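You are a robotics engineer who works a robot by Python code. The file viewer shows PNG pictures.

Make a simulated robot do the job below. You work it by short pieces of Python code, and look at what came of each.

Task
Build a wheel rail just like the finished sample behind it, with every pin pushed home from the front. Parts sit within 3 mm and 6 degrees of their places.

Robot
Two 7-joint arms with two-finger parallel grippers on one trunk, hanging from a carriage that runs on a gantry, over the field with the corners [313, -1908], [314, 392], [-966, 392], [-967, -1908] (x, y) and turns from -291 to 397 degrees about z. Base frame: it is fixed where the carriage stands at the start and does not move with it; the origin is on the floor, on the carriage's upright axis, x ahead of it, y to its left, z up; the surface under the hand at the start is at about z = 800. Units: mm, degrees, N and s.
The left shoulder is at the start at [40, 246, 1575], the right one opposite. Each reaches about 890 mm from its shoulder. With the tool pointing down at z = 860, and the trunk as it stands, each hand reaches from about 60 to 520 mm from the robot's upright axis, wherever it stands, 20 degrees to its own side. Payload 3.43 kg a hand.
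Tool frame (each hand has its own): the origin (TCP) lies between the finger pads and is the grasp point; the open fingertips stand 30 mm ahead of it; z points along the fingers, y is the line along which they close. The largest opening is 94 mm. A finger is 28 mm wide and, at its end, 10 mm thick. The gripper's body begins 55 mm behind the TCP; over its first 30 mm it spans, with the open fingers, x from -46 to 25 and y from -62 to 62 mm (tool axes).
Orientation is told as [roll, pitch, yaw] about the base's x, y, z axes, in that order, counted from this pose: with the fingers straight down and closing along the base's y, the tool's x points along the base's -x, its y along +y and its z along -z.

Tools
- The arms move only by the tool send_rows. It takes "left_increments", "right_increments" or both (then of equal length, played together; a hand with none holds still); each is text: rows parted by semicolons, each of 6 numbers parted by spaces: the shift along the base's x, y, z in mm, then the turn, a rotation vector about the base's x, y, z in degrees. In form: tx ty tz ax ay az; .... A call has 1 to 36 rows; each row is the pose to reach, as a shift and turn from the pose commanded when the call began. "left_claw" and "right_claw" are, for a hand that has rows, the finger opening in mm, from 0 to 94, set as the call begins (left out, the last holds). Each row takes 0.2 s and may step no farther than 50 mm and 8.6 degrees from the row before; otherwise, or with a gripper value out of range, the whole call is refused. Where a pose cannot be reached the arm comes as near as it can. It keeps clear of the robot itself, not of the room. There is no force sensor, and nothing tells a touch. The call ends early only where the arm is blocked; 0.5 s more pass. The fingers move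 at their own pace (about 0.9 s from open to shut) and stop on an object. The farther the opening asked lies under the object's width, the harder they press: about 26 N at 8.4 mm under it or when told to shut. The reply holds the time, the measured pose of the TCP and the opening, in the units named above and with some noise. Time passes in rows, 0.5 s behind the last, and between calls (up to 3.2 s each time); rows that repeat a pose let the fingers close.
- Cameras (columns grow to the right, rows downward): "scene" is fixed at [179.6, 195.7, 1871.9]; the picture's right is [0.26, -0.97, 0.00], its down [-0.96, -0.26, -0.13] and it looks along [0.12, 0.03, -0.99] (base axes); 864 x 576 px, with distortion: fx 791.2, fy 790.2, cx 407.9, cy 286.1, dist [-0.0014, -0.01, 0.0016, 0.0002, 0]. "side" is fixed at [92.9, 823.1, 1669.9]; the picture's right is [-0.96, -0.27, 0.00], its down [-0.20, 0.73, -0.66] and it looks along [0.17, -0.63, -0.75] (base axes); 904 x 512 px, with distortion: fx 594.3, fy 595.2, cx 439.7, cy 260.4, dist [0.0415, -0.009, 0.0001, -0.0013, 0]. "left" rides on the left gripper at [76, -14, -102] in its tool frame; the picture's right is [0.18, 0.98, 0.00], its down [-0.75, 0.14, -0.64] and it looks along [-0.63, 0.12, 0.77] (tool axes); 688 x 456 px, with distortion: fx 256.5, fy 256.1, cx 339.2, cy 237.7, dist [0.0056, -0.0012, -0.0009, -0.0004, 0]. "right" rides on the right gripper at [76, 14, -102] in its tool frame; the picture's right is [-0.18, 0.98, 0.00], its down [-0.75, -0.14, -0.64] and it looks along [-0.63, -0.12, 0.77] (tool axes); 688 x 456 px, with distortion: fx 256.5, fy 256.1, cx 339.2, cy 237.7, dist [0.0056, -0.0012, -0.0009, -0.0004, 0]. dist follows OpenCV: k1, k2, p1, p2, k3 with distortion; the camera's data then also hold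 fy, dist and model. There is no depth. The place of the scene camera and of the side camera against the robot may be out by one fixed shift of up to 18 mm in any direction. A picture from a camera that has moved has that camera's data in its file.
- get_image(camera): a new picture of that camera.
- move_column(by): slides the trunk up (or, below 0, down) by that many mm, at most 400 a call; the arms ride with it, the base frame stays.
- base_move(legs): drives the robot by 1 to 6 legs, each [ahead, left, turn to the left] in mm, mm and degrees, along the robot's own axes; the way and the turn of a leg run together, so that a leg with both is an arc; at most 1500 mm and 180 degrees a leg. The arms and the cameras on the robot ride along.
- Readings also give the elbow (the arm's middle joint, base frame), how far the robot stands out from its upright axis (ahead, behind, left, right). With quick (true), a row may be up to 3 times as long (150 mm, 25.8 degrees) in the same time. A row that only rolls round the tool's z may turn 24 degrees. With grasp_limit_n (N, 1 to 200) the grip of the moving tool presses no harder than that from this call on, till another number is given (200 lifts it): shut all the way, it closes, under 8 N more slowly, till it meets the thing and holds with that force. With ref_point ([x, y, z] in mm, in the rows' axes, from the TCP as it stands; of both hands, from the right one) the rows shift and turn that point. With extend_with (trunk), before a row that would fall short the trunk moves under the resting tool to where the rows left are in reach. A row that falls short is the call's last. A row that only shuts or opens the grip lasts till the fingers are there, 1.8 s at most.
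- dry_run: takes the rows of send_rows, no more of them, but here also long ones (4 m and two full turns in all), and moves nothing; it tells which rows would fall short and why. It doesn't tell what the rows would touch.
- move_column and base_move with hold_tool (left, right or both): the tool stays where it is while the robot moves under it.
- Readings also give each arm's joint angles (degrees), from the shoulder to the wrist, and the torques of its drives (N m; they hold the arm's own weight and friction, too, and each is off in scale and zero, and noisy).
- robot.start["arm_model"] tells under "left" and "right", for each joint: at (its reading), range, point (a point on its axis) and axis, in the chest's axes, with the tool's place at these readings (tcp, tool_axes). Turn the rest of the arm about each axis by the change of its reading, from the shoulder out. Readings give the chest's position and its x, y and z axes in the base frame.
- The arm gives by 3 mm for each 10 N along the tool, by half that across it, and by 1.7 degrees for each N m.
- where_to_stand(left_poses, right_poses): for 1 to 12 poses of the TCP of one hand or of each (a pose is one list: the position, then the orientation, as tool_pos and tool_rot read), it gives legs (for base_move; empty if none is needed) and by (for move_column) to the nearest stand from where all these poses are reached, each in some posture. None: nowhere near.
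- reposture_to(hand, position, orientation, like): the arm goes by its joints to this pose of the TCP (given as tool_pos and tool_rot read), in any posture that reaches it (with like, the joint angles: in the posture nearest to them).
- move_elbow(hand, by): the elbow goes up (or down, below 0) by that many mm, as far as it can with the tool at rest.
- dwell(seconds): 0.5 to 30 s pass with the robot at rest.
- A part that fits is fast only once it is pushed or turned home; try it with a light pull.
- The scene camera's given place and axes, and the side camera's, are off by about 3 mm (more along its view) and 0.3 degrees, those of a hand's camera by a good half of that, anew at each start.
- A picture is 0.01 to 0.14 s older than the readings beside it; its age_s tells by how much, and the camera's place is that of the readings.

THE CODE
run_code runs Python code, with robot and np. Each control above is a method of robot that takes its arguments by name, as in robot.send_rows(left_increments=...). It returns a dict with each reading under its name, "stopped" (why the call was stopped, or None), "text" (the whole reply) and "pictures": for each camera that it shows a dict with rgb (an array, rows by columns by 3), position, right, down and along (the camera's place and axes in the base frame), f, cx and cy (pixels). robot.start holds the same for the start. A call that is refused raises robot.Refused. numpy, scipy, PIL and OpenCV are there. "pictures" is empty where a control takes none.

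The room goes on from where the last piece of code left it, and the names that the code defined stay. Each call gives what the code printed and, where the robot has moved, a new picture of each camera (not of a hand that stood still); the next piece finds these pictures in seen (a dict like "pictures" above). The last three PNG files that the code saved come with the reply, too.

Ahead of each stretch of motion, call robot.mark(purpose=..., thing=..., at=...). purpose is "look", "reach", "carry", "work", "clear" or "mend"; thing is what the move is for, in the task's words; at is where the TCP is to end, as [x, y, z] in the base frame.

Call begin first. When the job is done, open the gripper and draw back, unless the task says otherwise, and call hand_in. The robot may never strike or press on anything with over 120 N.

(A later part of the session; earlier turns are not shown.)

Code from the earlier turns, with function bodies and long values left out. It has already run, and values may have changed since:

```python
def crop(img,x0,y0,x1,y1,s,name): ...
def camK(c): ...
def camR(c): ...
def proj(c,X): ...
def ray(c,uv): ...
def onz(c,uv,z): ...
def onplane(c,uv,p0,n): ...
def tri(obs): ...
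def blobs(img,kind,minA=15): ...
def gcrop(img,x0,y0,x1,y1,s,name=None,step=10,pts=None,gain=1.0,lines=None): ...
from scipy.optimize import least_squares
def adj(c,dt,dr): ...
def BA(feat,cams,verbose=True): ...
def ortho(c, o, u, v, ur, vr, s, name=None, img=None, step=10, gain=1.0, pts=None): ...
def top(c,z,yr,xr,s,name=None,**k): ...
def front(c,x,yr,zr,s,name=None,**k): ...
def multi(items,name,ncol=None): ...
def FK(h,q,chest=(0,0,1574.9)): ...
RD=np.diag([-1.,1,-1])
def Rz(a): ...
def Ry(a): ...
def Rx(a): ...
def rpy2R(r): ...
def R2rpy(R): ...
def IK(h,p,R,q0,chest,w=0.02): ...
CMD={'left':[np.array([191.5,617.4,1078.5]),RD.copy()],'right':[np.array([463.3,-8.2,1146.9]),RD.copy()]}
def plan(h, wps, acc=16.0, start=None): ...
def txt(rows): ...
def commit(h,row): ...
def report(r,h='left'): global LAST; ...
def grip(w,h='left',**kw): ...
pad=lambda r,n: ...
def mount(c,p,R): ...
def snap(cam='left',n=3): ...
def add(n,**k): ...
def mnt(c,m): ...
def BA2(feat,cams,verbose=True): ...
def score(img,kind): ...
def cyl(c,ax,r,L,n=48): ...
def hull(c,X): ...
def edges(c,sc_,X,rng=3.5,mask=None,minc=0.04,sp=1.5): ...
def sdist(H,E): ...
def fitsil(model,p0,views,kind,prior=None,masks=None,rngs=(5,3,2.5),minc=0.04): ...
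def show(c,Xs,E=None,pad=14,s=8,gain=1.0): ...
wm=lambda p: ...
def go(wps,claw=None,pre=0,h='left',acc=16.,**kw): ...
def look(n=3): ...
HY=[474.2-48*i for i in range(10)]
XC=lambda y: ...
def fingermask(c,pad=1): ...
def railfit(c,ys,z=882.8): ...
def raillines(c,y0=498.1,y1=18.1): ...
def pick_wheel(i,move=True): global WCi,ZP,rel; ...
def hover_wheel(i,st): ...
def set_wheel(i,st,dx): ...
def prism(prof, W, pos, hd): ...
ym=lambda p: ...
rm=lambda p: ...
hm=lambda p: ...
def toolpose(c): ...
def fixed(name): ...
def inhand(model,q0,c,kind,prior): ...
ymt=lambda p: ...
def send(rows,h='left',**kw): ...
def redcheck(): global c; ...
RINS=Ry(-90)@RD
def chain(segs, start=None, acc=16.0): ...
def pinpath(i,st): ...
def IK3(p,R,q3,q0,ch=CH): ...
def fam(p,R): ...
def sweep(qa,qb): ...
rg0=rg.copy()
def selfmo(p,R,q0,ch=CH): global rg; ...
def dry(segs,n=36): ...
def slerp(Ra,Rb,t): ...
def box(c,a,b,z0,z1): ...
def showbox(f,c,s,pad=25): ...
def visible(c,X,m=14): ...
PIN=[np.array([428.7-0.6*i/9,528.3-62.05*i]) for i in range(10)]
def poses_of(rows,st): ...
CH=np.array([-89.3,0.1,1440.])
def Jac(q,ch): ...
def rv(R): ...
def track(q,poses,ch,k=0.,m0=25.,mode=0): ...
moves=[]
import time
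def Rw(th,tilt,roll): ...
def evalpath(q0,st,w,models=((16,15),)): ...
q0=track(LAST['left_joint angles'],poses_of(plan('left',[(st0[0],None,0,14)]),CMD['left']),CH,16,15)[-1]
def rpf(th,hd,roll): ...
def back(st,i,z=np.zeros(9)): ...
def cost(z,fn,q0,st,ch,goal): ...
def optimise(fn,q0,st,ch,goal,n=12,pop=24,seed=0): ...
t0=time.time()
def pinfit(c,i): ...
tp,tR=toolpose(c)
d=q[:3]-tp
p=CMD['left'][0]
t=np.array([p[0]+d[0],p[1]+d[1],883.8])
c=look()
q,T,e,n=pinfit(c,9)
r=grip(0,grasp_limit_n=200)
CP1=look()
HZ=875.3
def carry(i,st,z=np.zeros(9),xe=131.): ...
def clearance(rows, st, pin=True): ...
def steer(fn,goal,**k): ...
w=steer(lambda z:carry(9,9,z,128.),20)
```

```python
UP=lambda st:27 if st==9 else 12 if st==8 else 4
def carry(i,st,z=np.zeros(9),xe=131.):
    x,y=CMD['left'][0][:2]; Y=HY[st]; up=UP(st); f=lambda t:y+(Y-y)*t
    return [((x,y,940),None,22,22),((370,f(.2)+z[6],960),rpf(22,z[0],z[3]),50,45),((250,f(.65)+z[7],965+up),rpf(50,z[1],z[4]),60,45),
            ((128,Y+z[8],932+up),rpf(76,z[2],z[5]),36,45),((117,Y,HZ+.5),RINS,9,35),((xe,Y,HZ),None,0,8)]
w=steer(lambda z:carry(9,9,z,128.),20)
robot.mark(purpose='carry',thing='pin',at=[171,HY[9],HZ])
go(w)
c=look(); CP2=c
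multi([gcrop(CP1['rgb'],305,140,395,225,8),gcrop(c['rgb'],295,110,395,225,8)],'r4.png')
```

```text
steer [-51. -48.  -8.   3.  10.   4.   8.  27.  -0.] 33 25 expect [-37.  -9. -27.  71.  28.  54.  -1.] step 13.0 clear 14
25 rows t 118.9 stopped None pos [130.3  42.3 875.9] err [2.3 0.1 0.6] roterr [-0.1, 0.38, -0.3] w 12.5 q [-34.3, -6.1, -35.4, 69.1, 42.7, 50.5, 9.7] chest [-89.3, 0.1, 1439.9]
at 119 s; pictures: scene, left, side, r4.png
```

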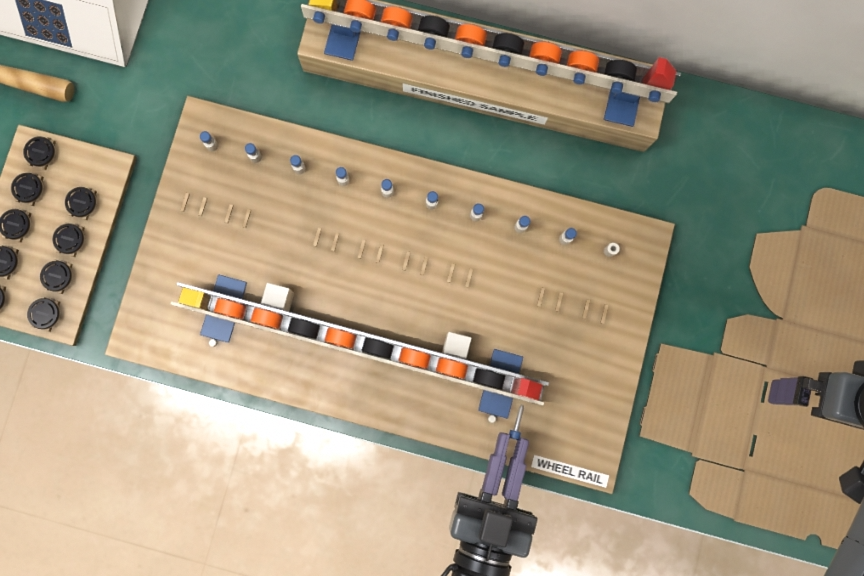

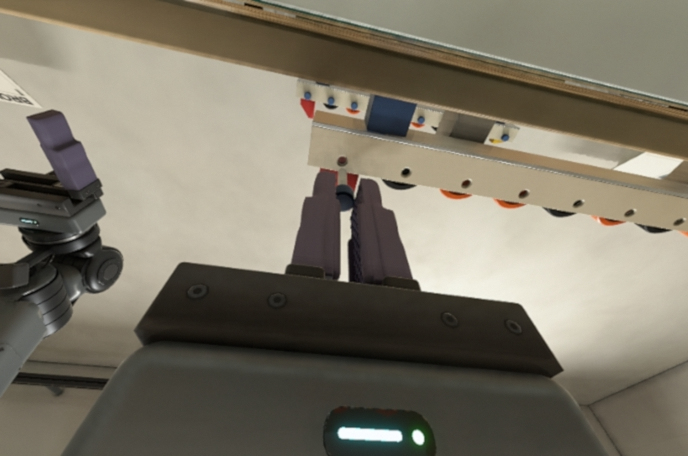

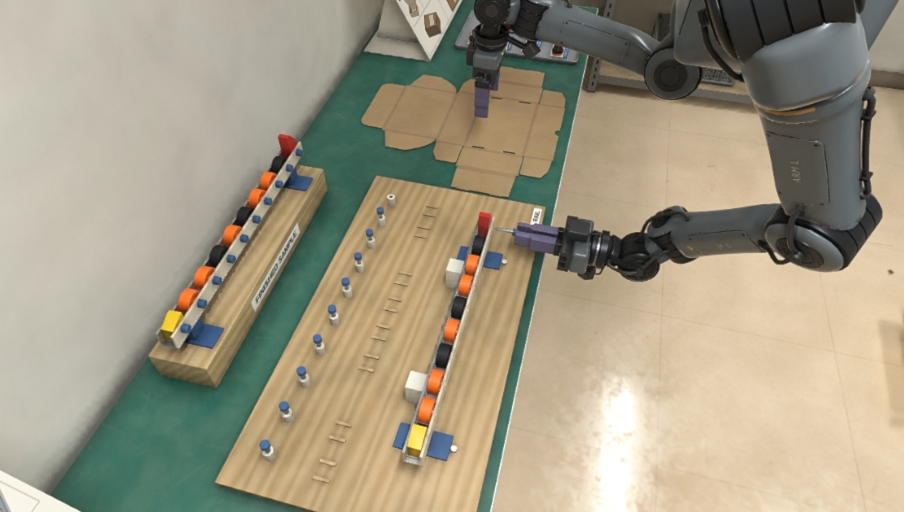

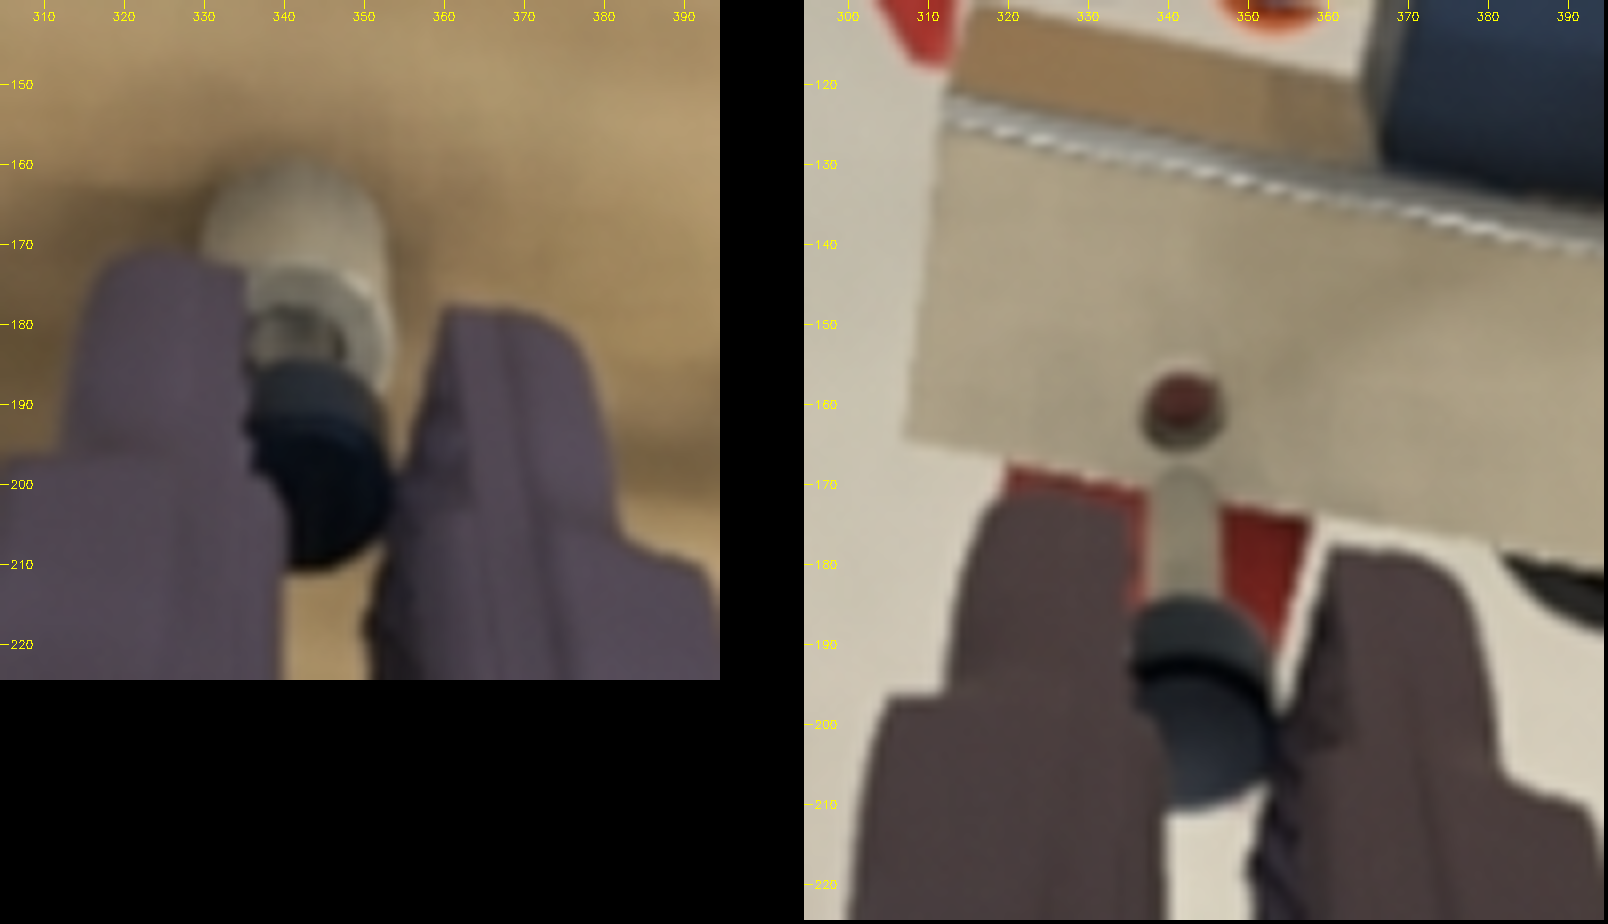

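```python
c=look(6); CP2=c; S5=fixed('scene'); SD5=fixed('side')
multi([gcrop(c['rgb'],328,150,358,190,22,step=5),top(S5,875.3,(70,15),(235,145),10,step=5)],'r4.png')
front(c,204,(260,5),(905,840),6,'r5.png')
tp,tR=toolpose(c); print(tp,tR[:,2].round(4).tolist(),c['position'])
```

```text
[130.3  41.8 876. ] [0.9999, -0.0033, -0.0084] [ 26.2  25.1 799.2]
at 119 s; pictures: r4.png, r5.png
```

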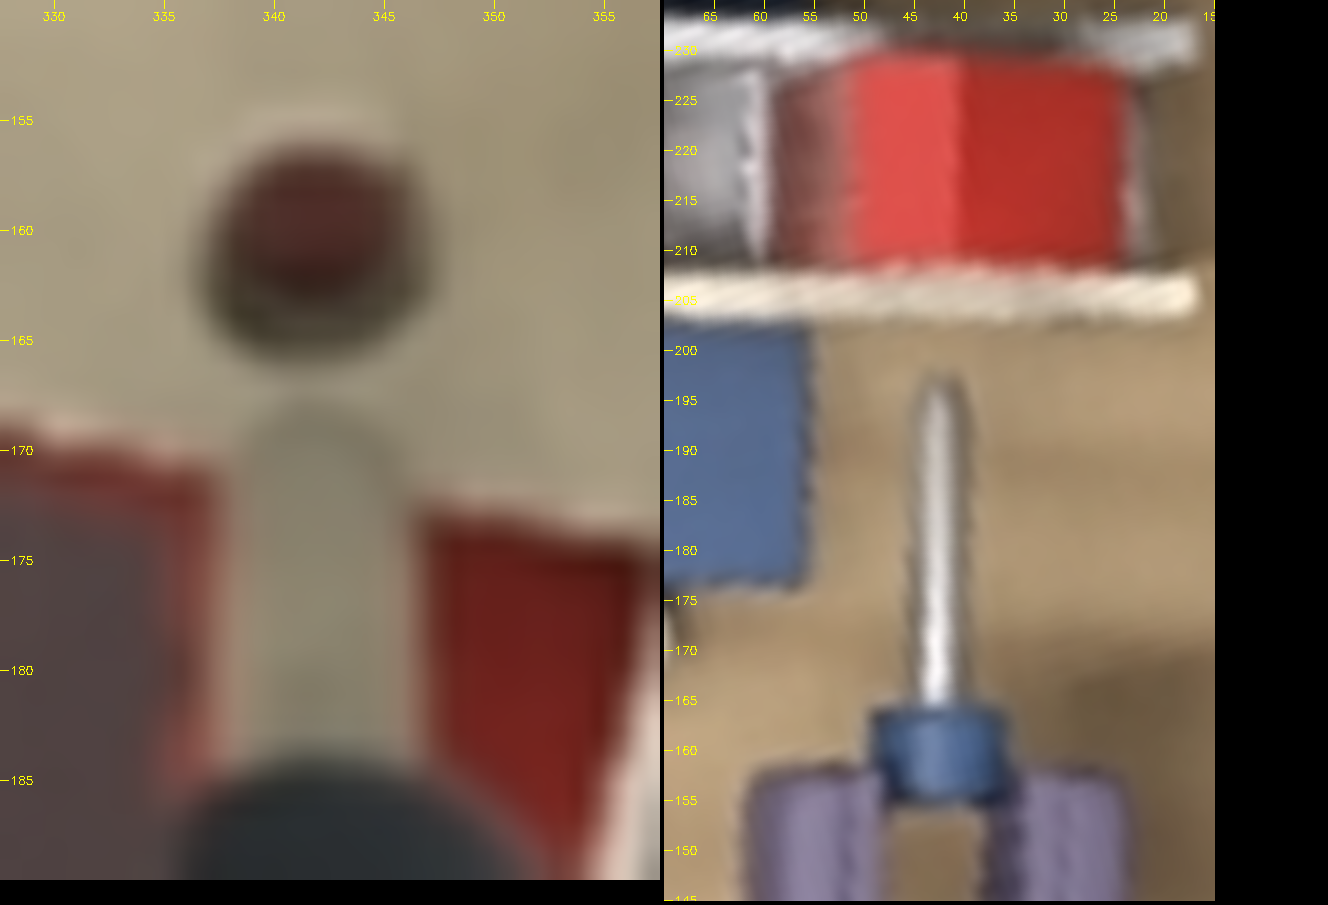

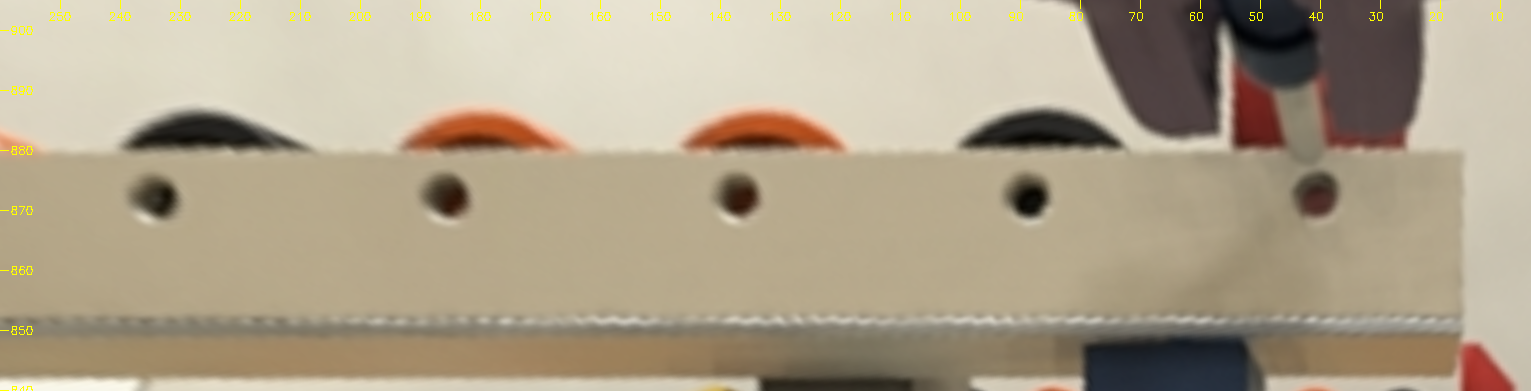

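```python
XW=202.7
def pinpts(x,y,z,pitch,yaw,L=33.4,rs=2.85,ch=1.5):
    # (x,y,z): centre of the head's underside
    a=np.array([np.cos(np.radians(pitch))*np.cos(np.radians(yaw)),np.sin(np.radians(yaw)),np.sin(np.radians(pitch))]); o=np.array([x,y,z])
    head=cyl(o-a*4.6,a,6.55,9.2); sh=np.vstack([cyl(o+a*(L-ch)/2,a,rs,L-ch),cyl(o+a*(L-.01),a,rs-.9,.02)])
    return head,sh,o+a*L
hole=onplane(c,(342,160.3),(XW,0,0),(1,0,0)); print('hole',hole)
xu=XW-(203.2-164.2)
def meas(q):
    h,s,t=pinpts(xu,*q); H=hull(c,h);S_=hull(c,s)
    return np.array([H[:,1].min(),H[:,1].max(),H[:,0].max(),S_[:,1].min(),proj(c,t-[3,0,0])[0,0],proj(c,[xu+9,q[0]+9*np.radians(q[3]),q[1]])[0,0]])
obs=np.array([183.8,211.2,353.7,167.4,341.9,342.3])
s=least_squares(lambda q:(meas(q)-obs)*[1,1,.3,1,1,1],[42,877,0,0]); print(s.x,meas(s.x)-obs); h,sh,t=pinpts(xu,*s.x); print('tip',t,'to hole',hole-t)
ring=proj(c,cyl(hole,(1,0,0),4.1,0.01)[:48])
cl=lambda H:np.vstack([H,H[:1]])
multi([gcrop(c['rgb'],322,148,366,216,14,step=5,lines=[cl(hull(c,h)),cl(hull(c,sh)),cl(ring)]),gcrop(SD5['rgb'],485,215,530,250,16,gain=1.2)],'r4.png')
```

```text
hole [202.7  40.6 871.4]
[ 41.5 876.1   0.5  -0.1] [ 0.1 -0.1  0.2 -0.   0.  -0. ]
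tip [197.1  41.4 876.4] to hole [ 5.6 -0.8 -5. ]
at 119 s; pictures: r4.png
```

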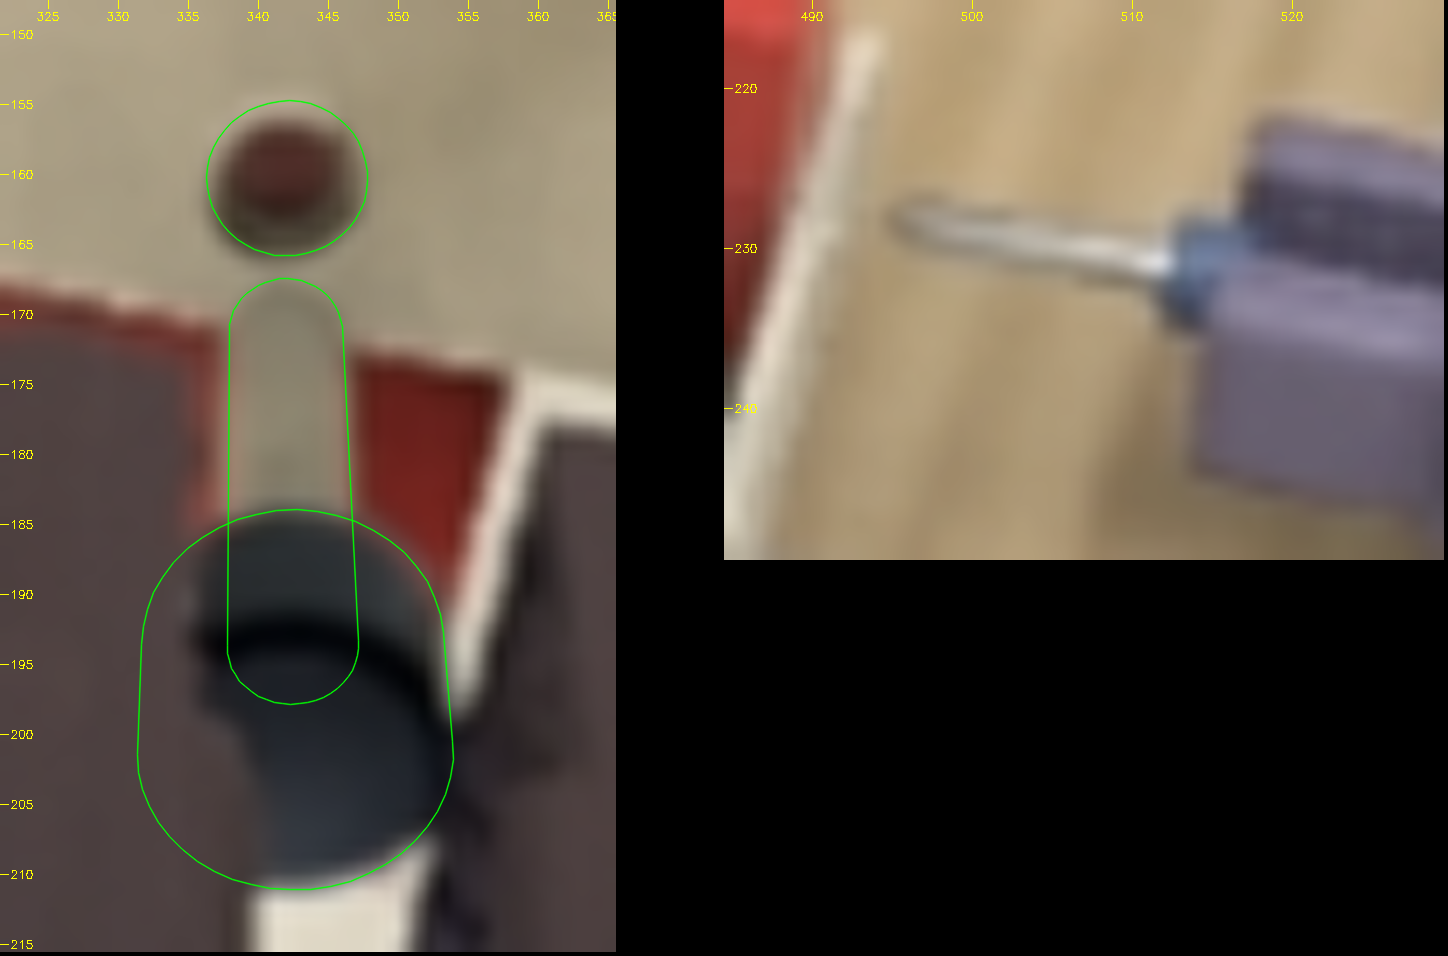

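```python
robot.mark(purpose='work',thing='pin',at=[168,41.4,870.7])
send([[1,-.4,-2.5,0,-.2,0.1],[2.5,-.8,-4.6,0,-.4,0.25],[4,-.8,-4.8,0,-.4,.25]])
c=look(5); CP3=c; S6=fixed('scene')
multi([gcrop(c['rgb'],322,148,366,216,13,step=5),top(S6,872,(70,15),(235,145),10,step=5)],'r4.png')
```

```text
t 119.9 stopped None pos [131.1  42.6 871.1] err [-0.9  1.2  0.6] roterr [0.18, 0.16, 0.15] w 12.5 q [-33.2, -7.3, -34.2, 66.7, 42.7, 52.1, 10.1] chest [-89.4, 0.2, 1439.9]
at 120 s; pictures: scene, left, side, r4.png
```

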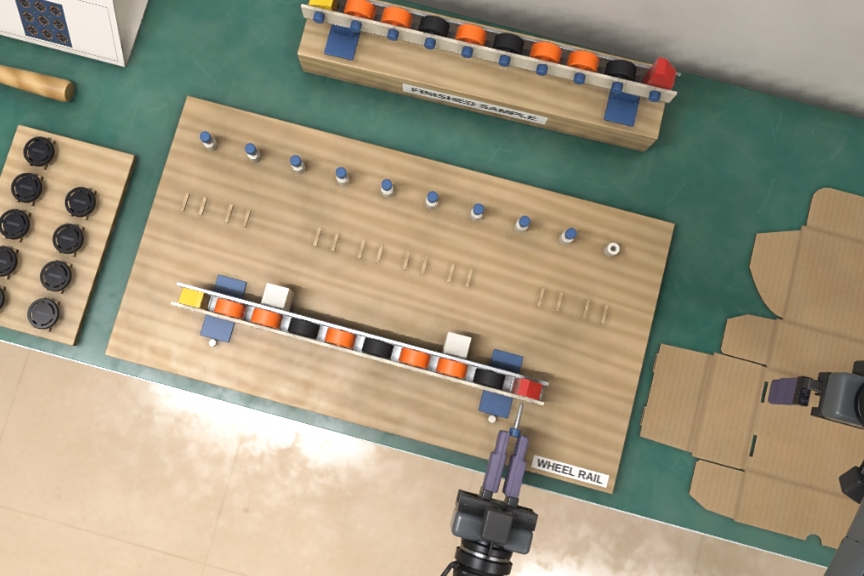

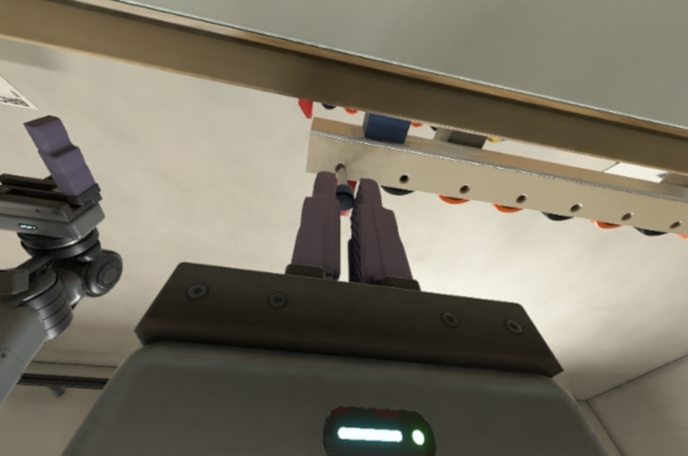

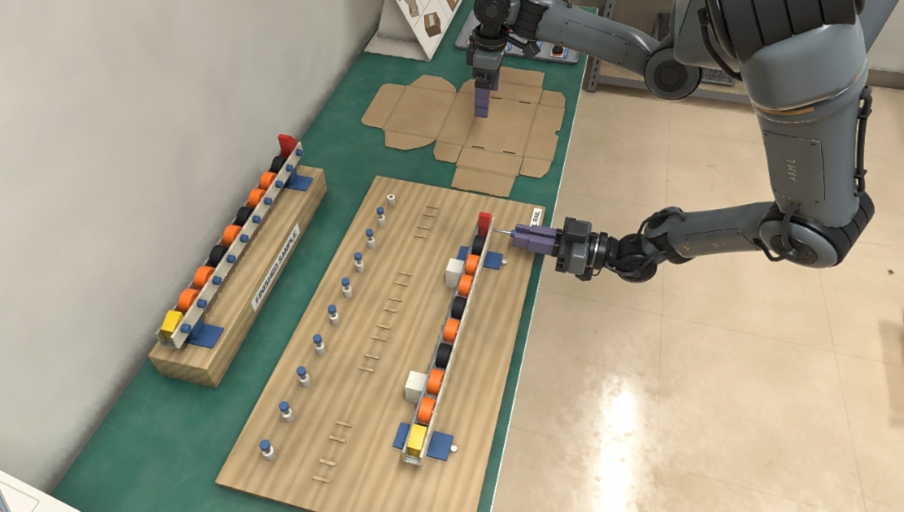

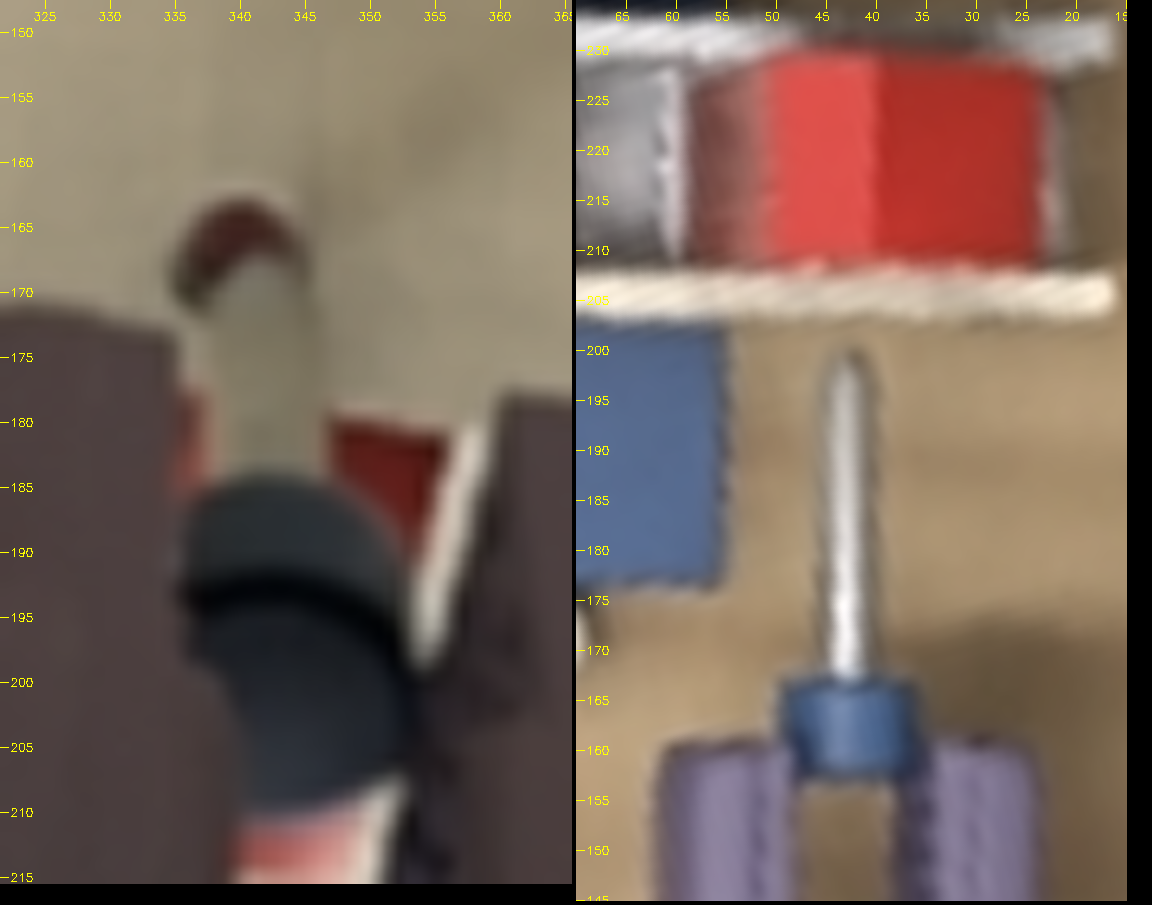

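```python
send([[1,-1.2,-.2,0,0,0],[4,-1.2,-.2,0,0,0],[8,-1.2,-.2,0,0,0],[12,-1.2,-.2,0,0,0],[16,-1.2,-.2,0,0,0]])
c=look(3); S7=fixed('scene'); print(LAST['left_joint torques'])
multi([gcrop(c['rgb'],322,148,366,216,13,step=5),top(S7,872,(70,15),(245,155),10,step=5)],'r4.png')
```

```text
t 121.2 stopped None pos [148.   41.  870.8] err [0.  0.8 0.5] roterr [0.07, 0.21, 0.15] w 12.5 q [-31.7, -7.5, -34.1, 66.5, 42.2, 50.8, 9.7] chest [-89.6, 0.1, 1439.9]
[-3.45, -6.06, -3.33, 5.68, 0.28, 0.9, -0.01]
at 121 s; pictures: scene, left, side, r4.png
```

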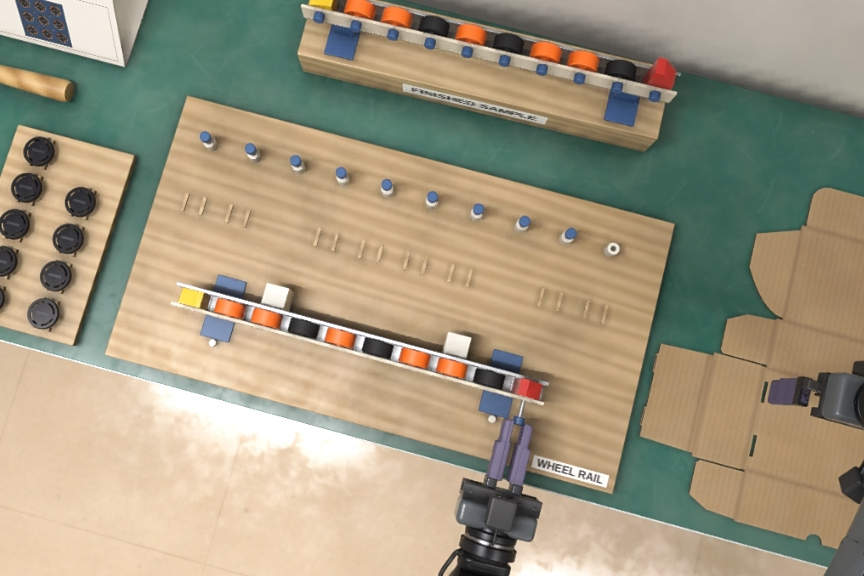

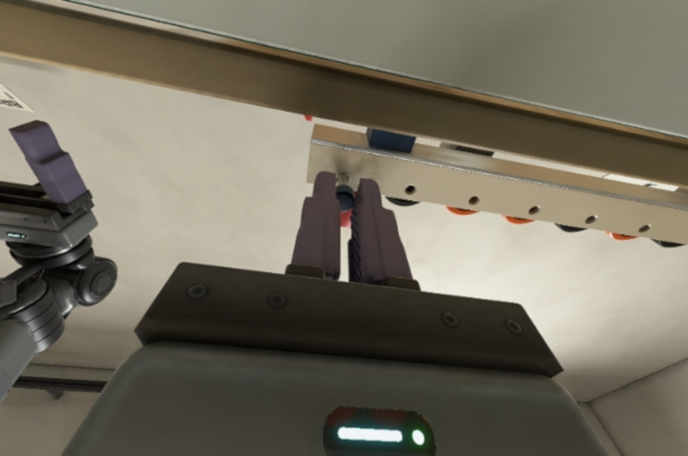

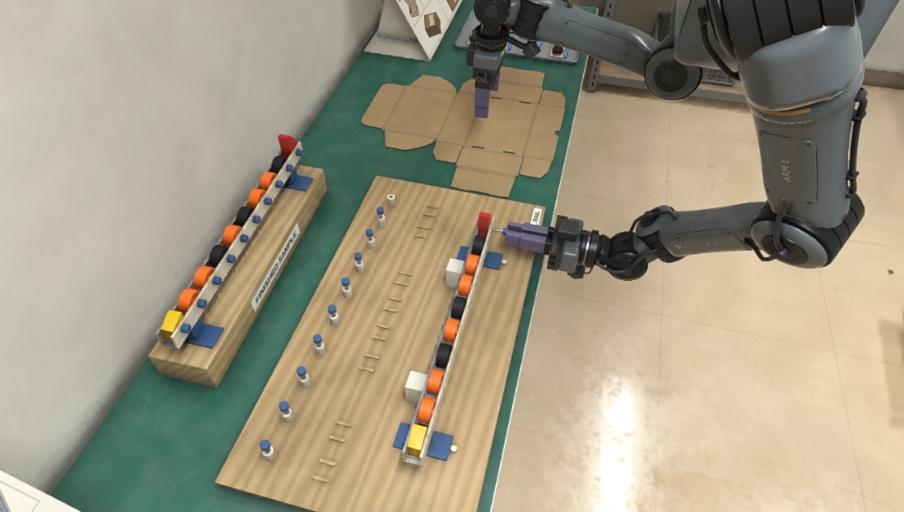

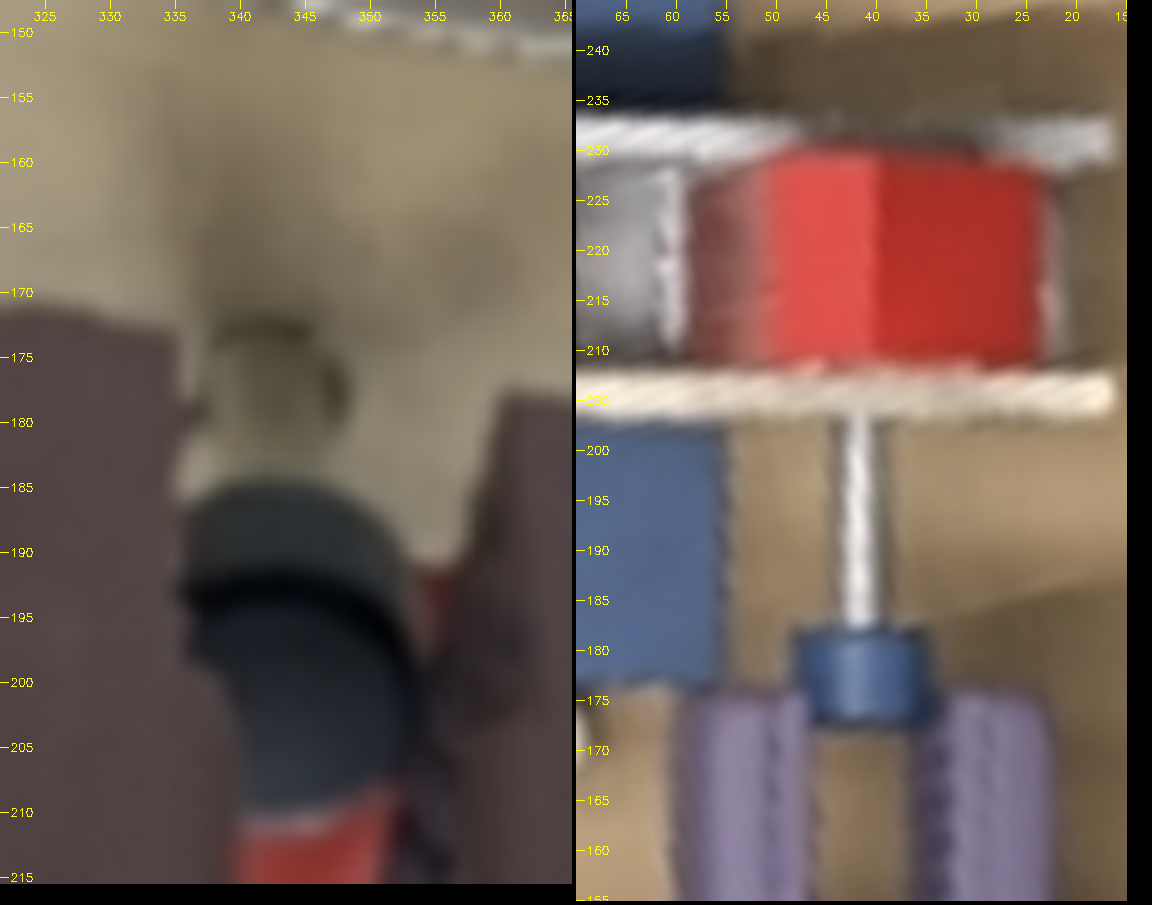

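```python
send([[d,0,0,0,0,0] for d in(4,8,12,16,19,22,24,26)])
c=look(3); S8=fixed('scene'); print(LAST['left_joint torques'])
multi([gcrop(c['rgb'],322,148,366,216,13,step=5),top(S8,872,(70,15),(250,160),10,step=5)],'r4.png')
```

```text
t 123.2 stopped None pos [167.8  40.4 870.3] err [-6.2  0.2  0. ] roterr [0.2, 0.38, 0.25] w 12.5 q [-29.5, -7.6, -33.8, 66.5, 41.4, 48.6, 9.0] chest [-89.7, 0.4, 1437.9]
[1.98, -8.29, -3.04, 6.99, -0.18, 0.65, -0.08]
at 123 s; pictures: scene, left, side, r4.png
```

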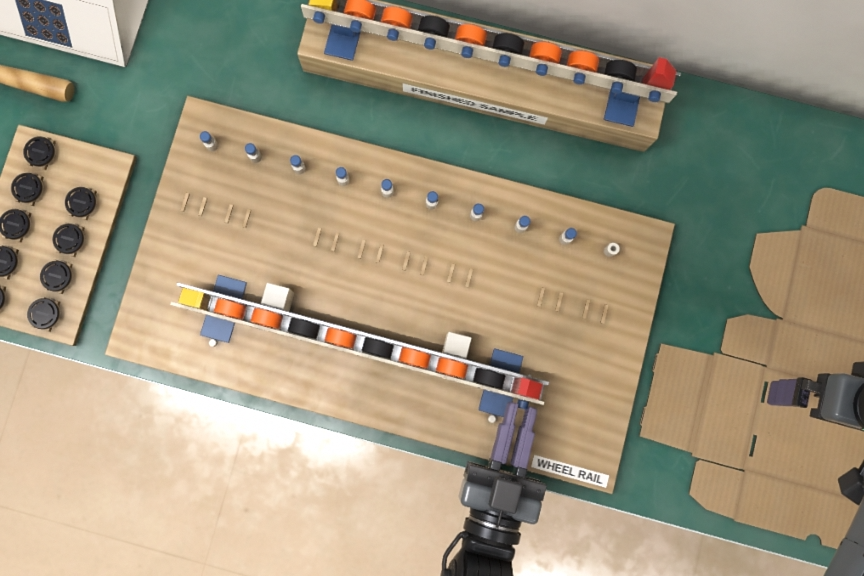

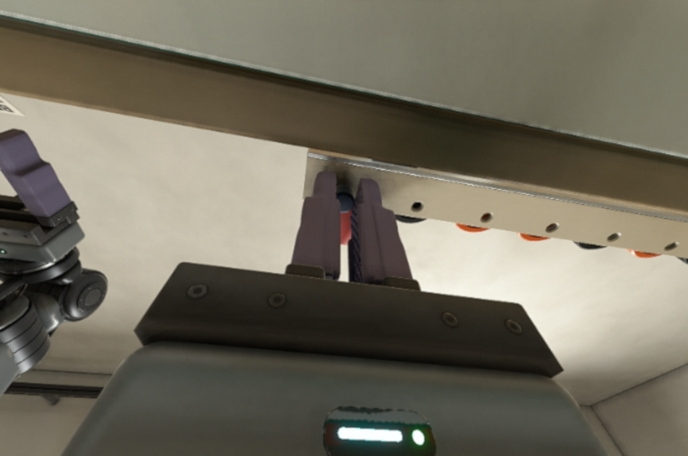

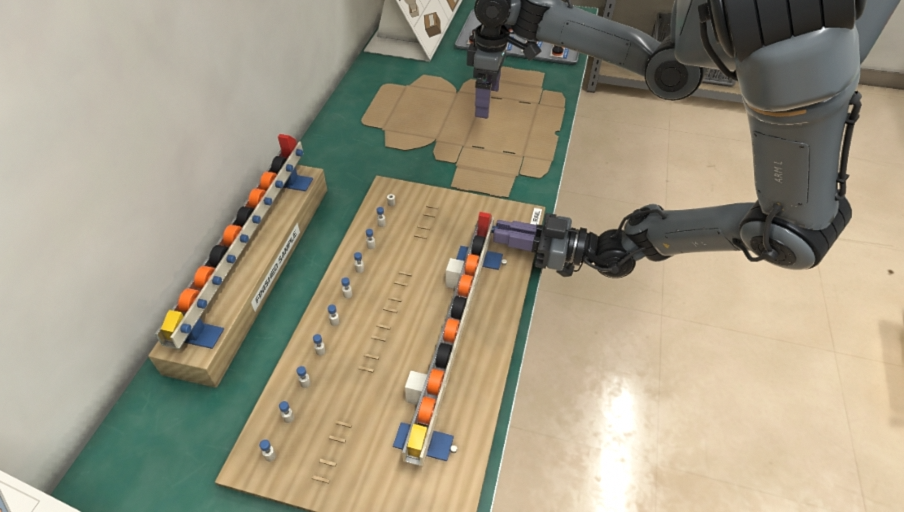

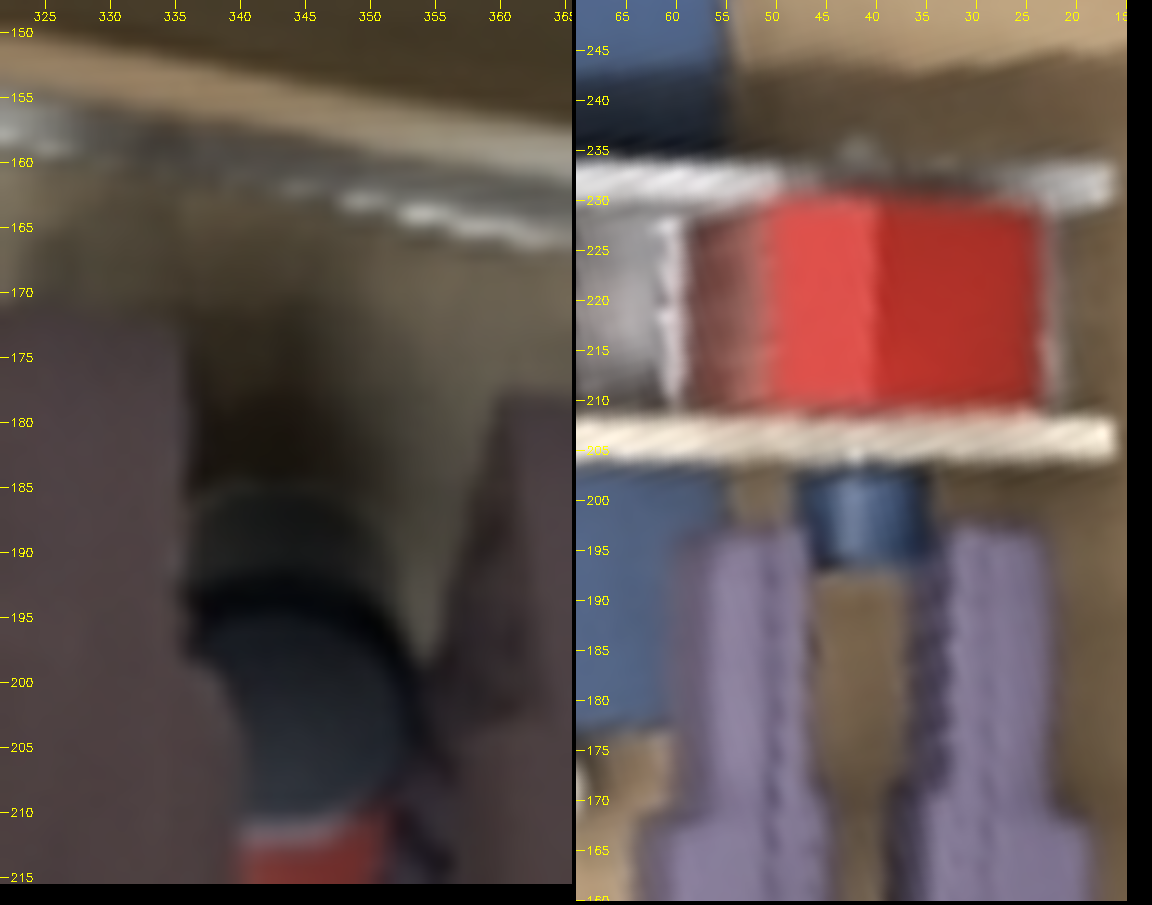

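```python
send([[d,0,0,0,0,0] for d in(2,4,5)])
c=look(3); S9=fixed('scene'); print(LAST['left_joint torques'])
multi([top(S8,872,(70,15),(245,180),11,step=5),top(S9,872,(70,15),(245,180),11,step=5)],'r4.png')
```

```text
t 124.0 stopped None pos [169.1  40.2 870.1] err [-9.9  0.  -0.2] roterr [0.15, 0.14, 0.05] w 12.6 q [-29.1, -7.8, -33.6, 66.0, 41.3, 48.9, 9.1] chest [-91.4, -0.0, 1438.0]
[5.06, -8.05, -1.77, 7.19, -0.46, -0.23, -0.1]
at 124 s; pictures: scene, left, side, r4.png
```

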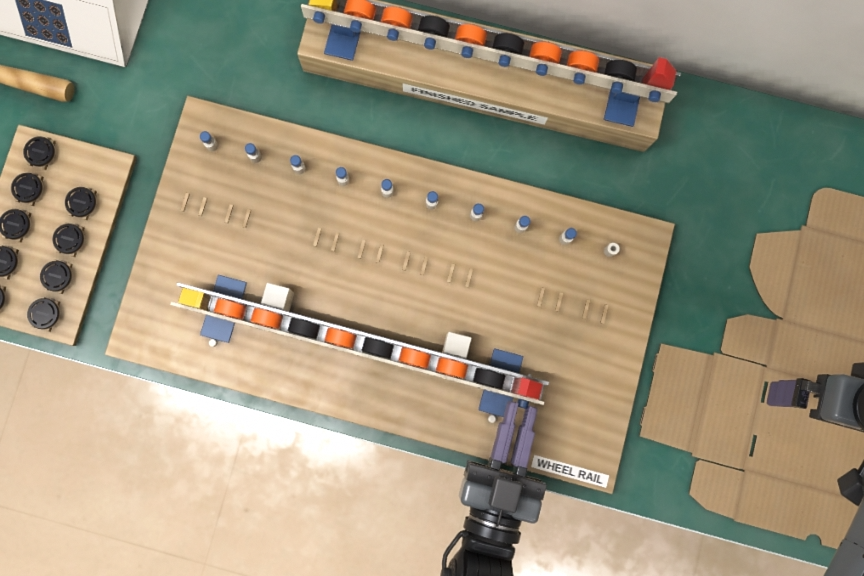

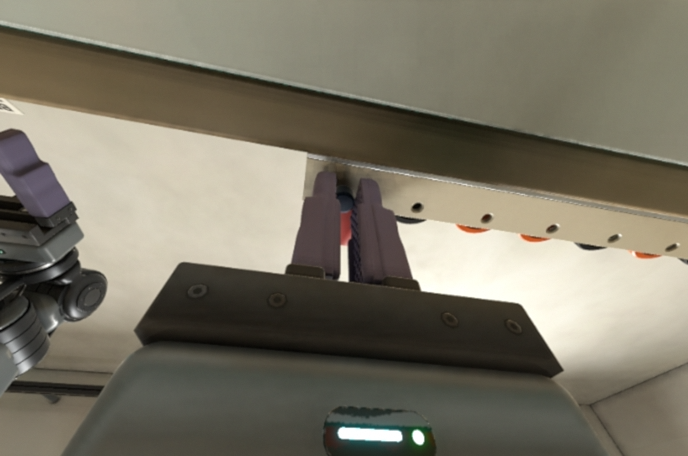

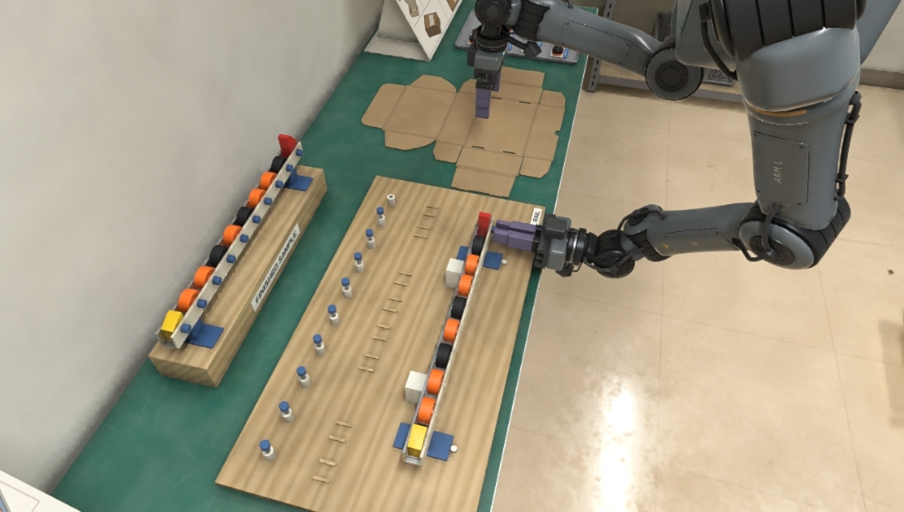

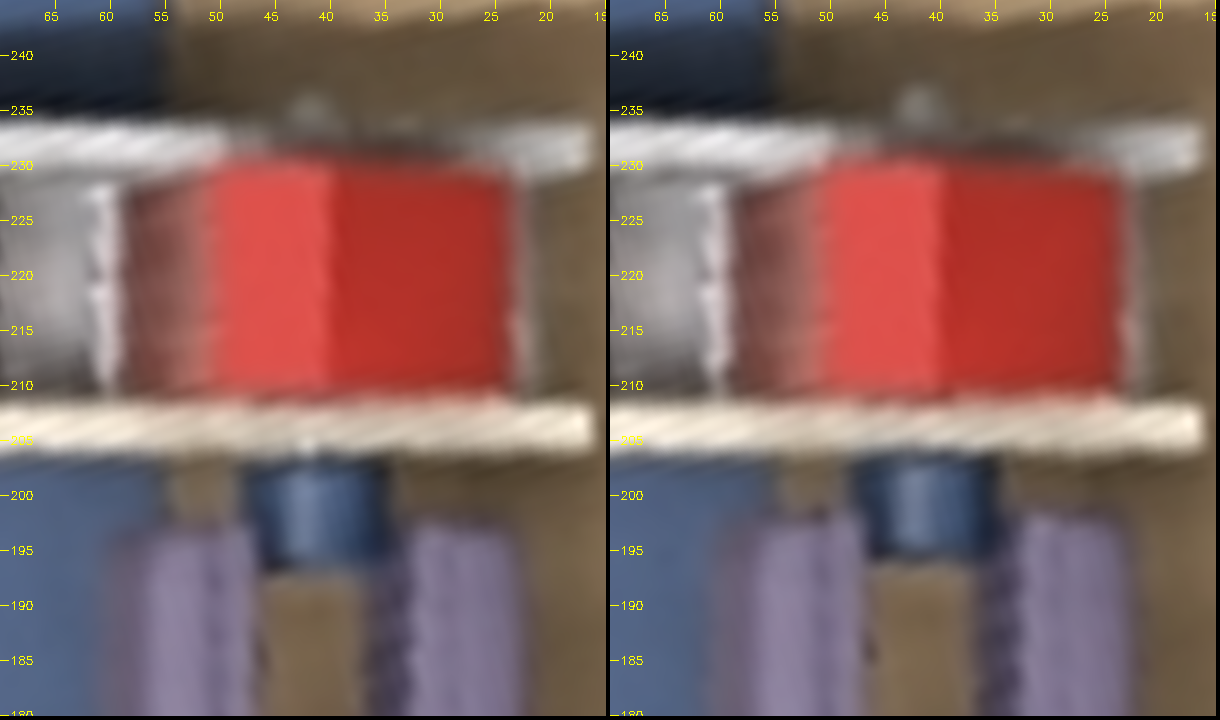

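```python
send([[d,0,0,0,0,0] for d in(-6,-11,-14.5)])
c=look(3); S10=fixed('scene'); print(LAST['left_joint torques'])
multi([top(S9,872,(70,15),(245,180),11,step=5),top(S10,872,(70,15),(245,180),11,step=5)],'r4.png')
```

```text
t 124.9 stopped None pos [167.9  39.8 871.7] err [ 3.4 -0.4  1.4] roterr [0.05, 0.31, 0.25] w 12.5 q [-29.9, -7.5, -33.8, 66.7, 41.3, 48.8, 9.0] chest [-87.7, 1.3, 1439.4]
[-5.81, -6.79, -3.8, 4.3, 0.25, 1.61, -0.02]
at 125 s; pictures: scene, right, side, r4.png
```

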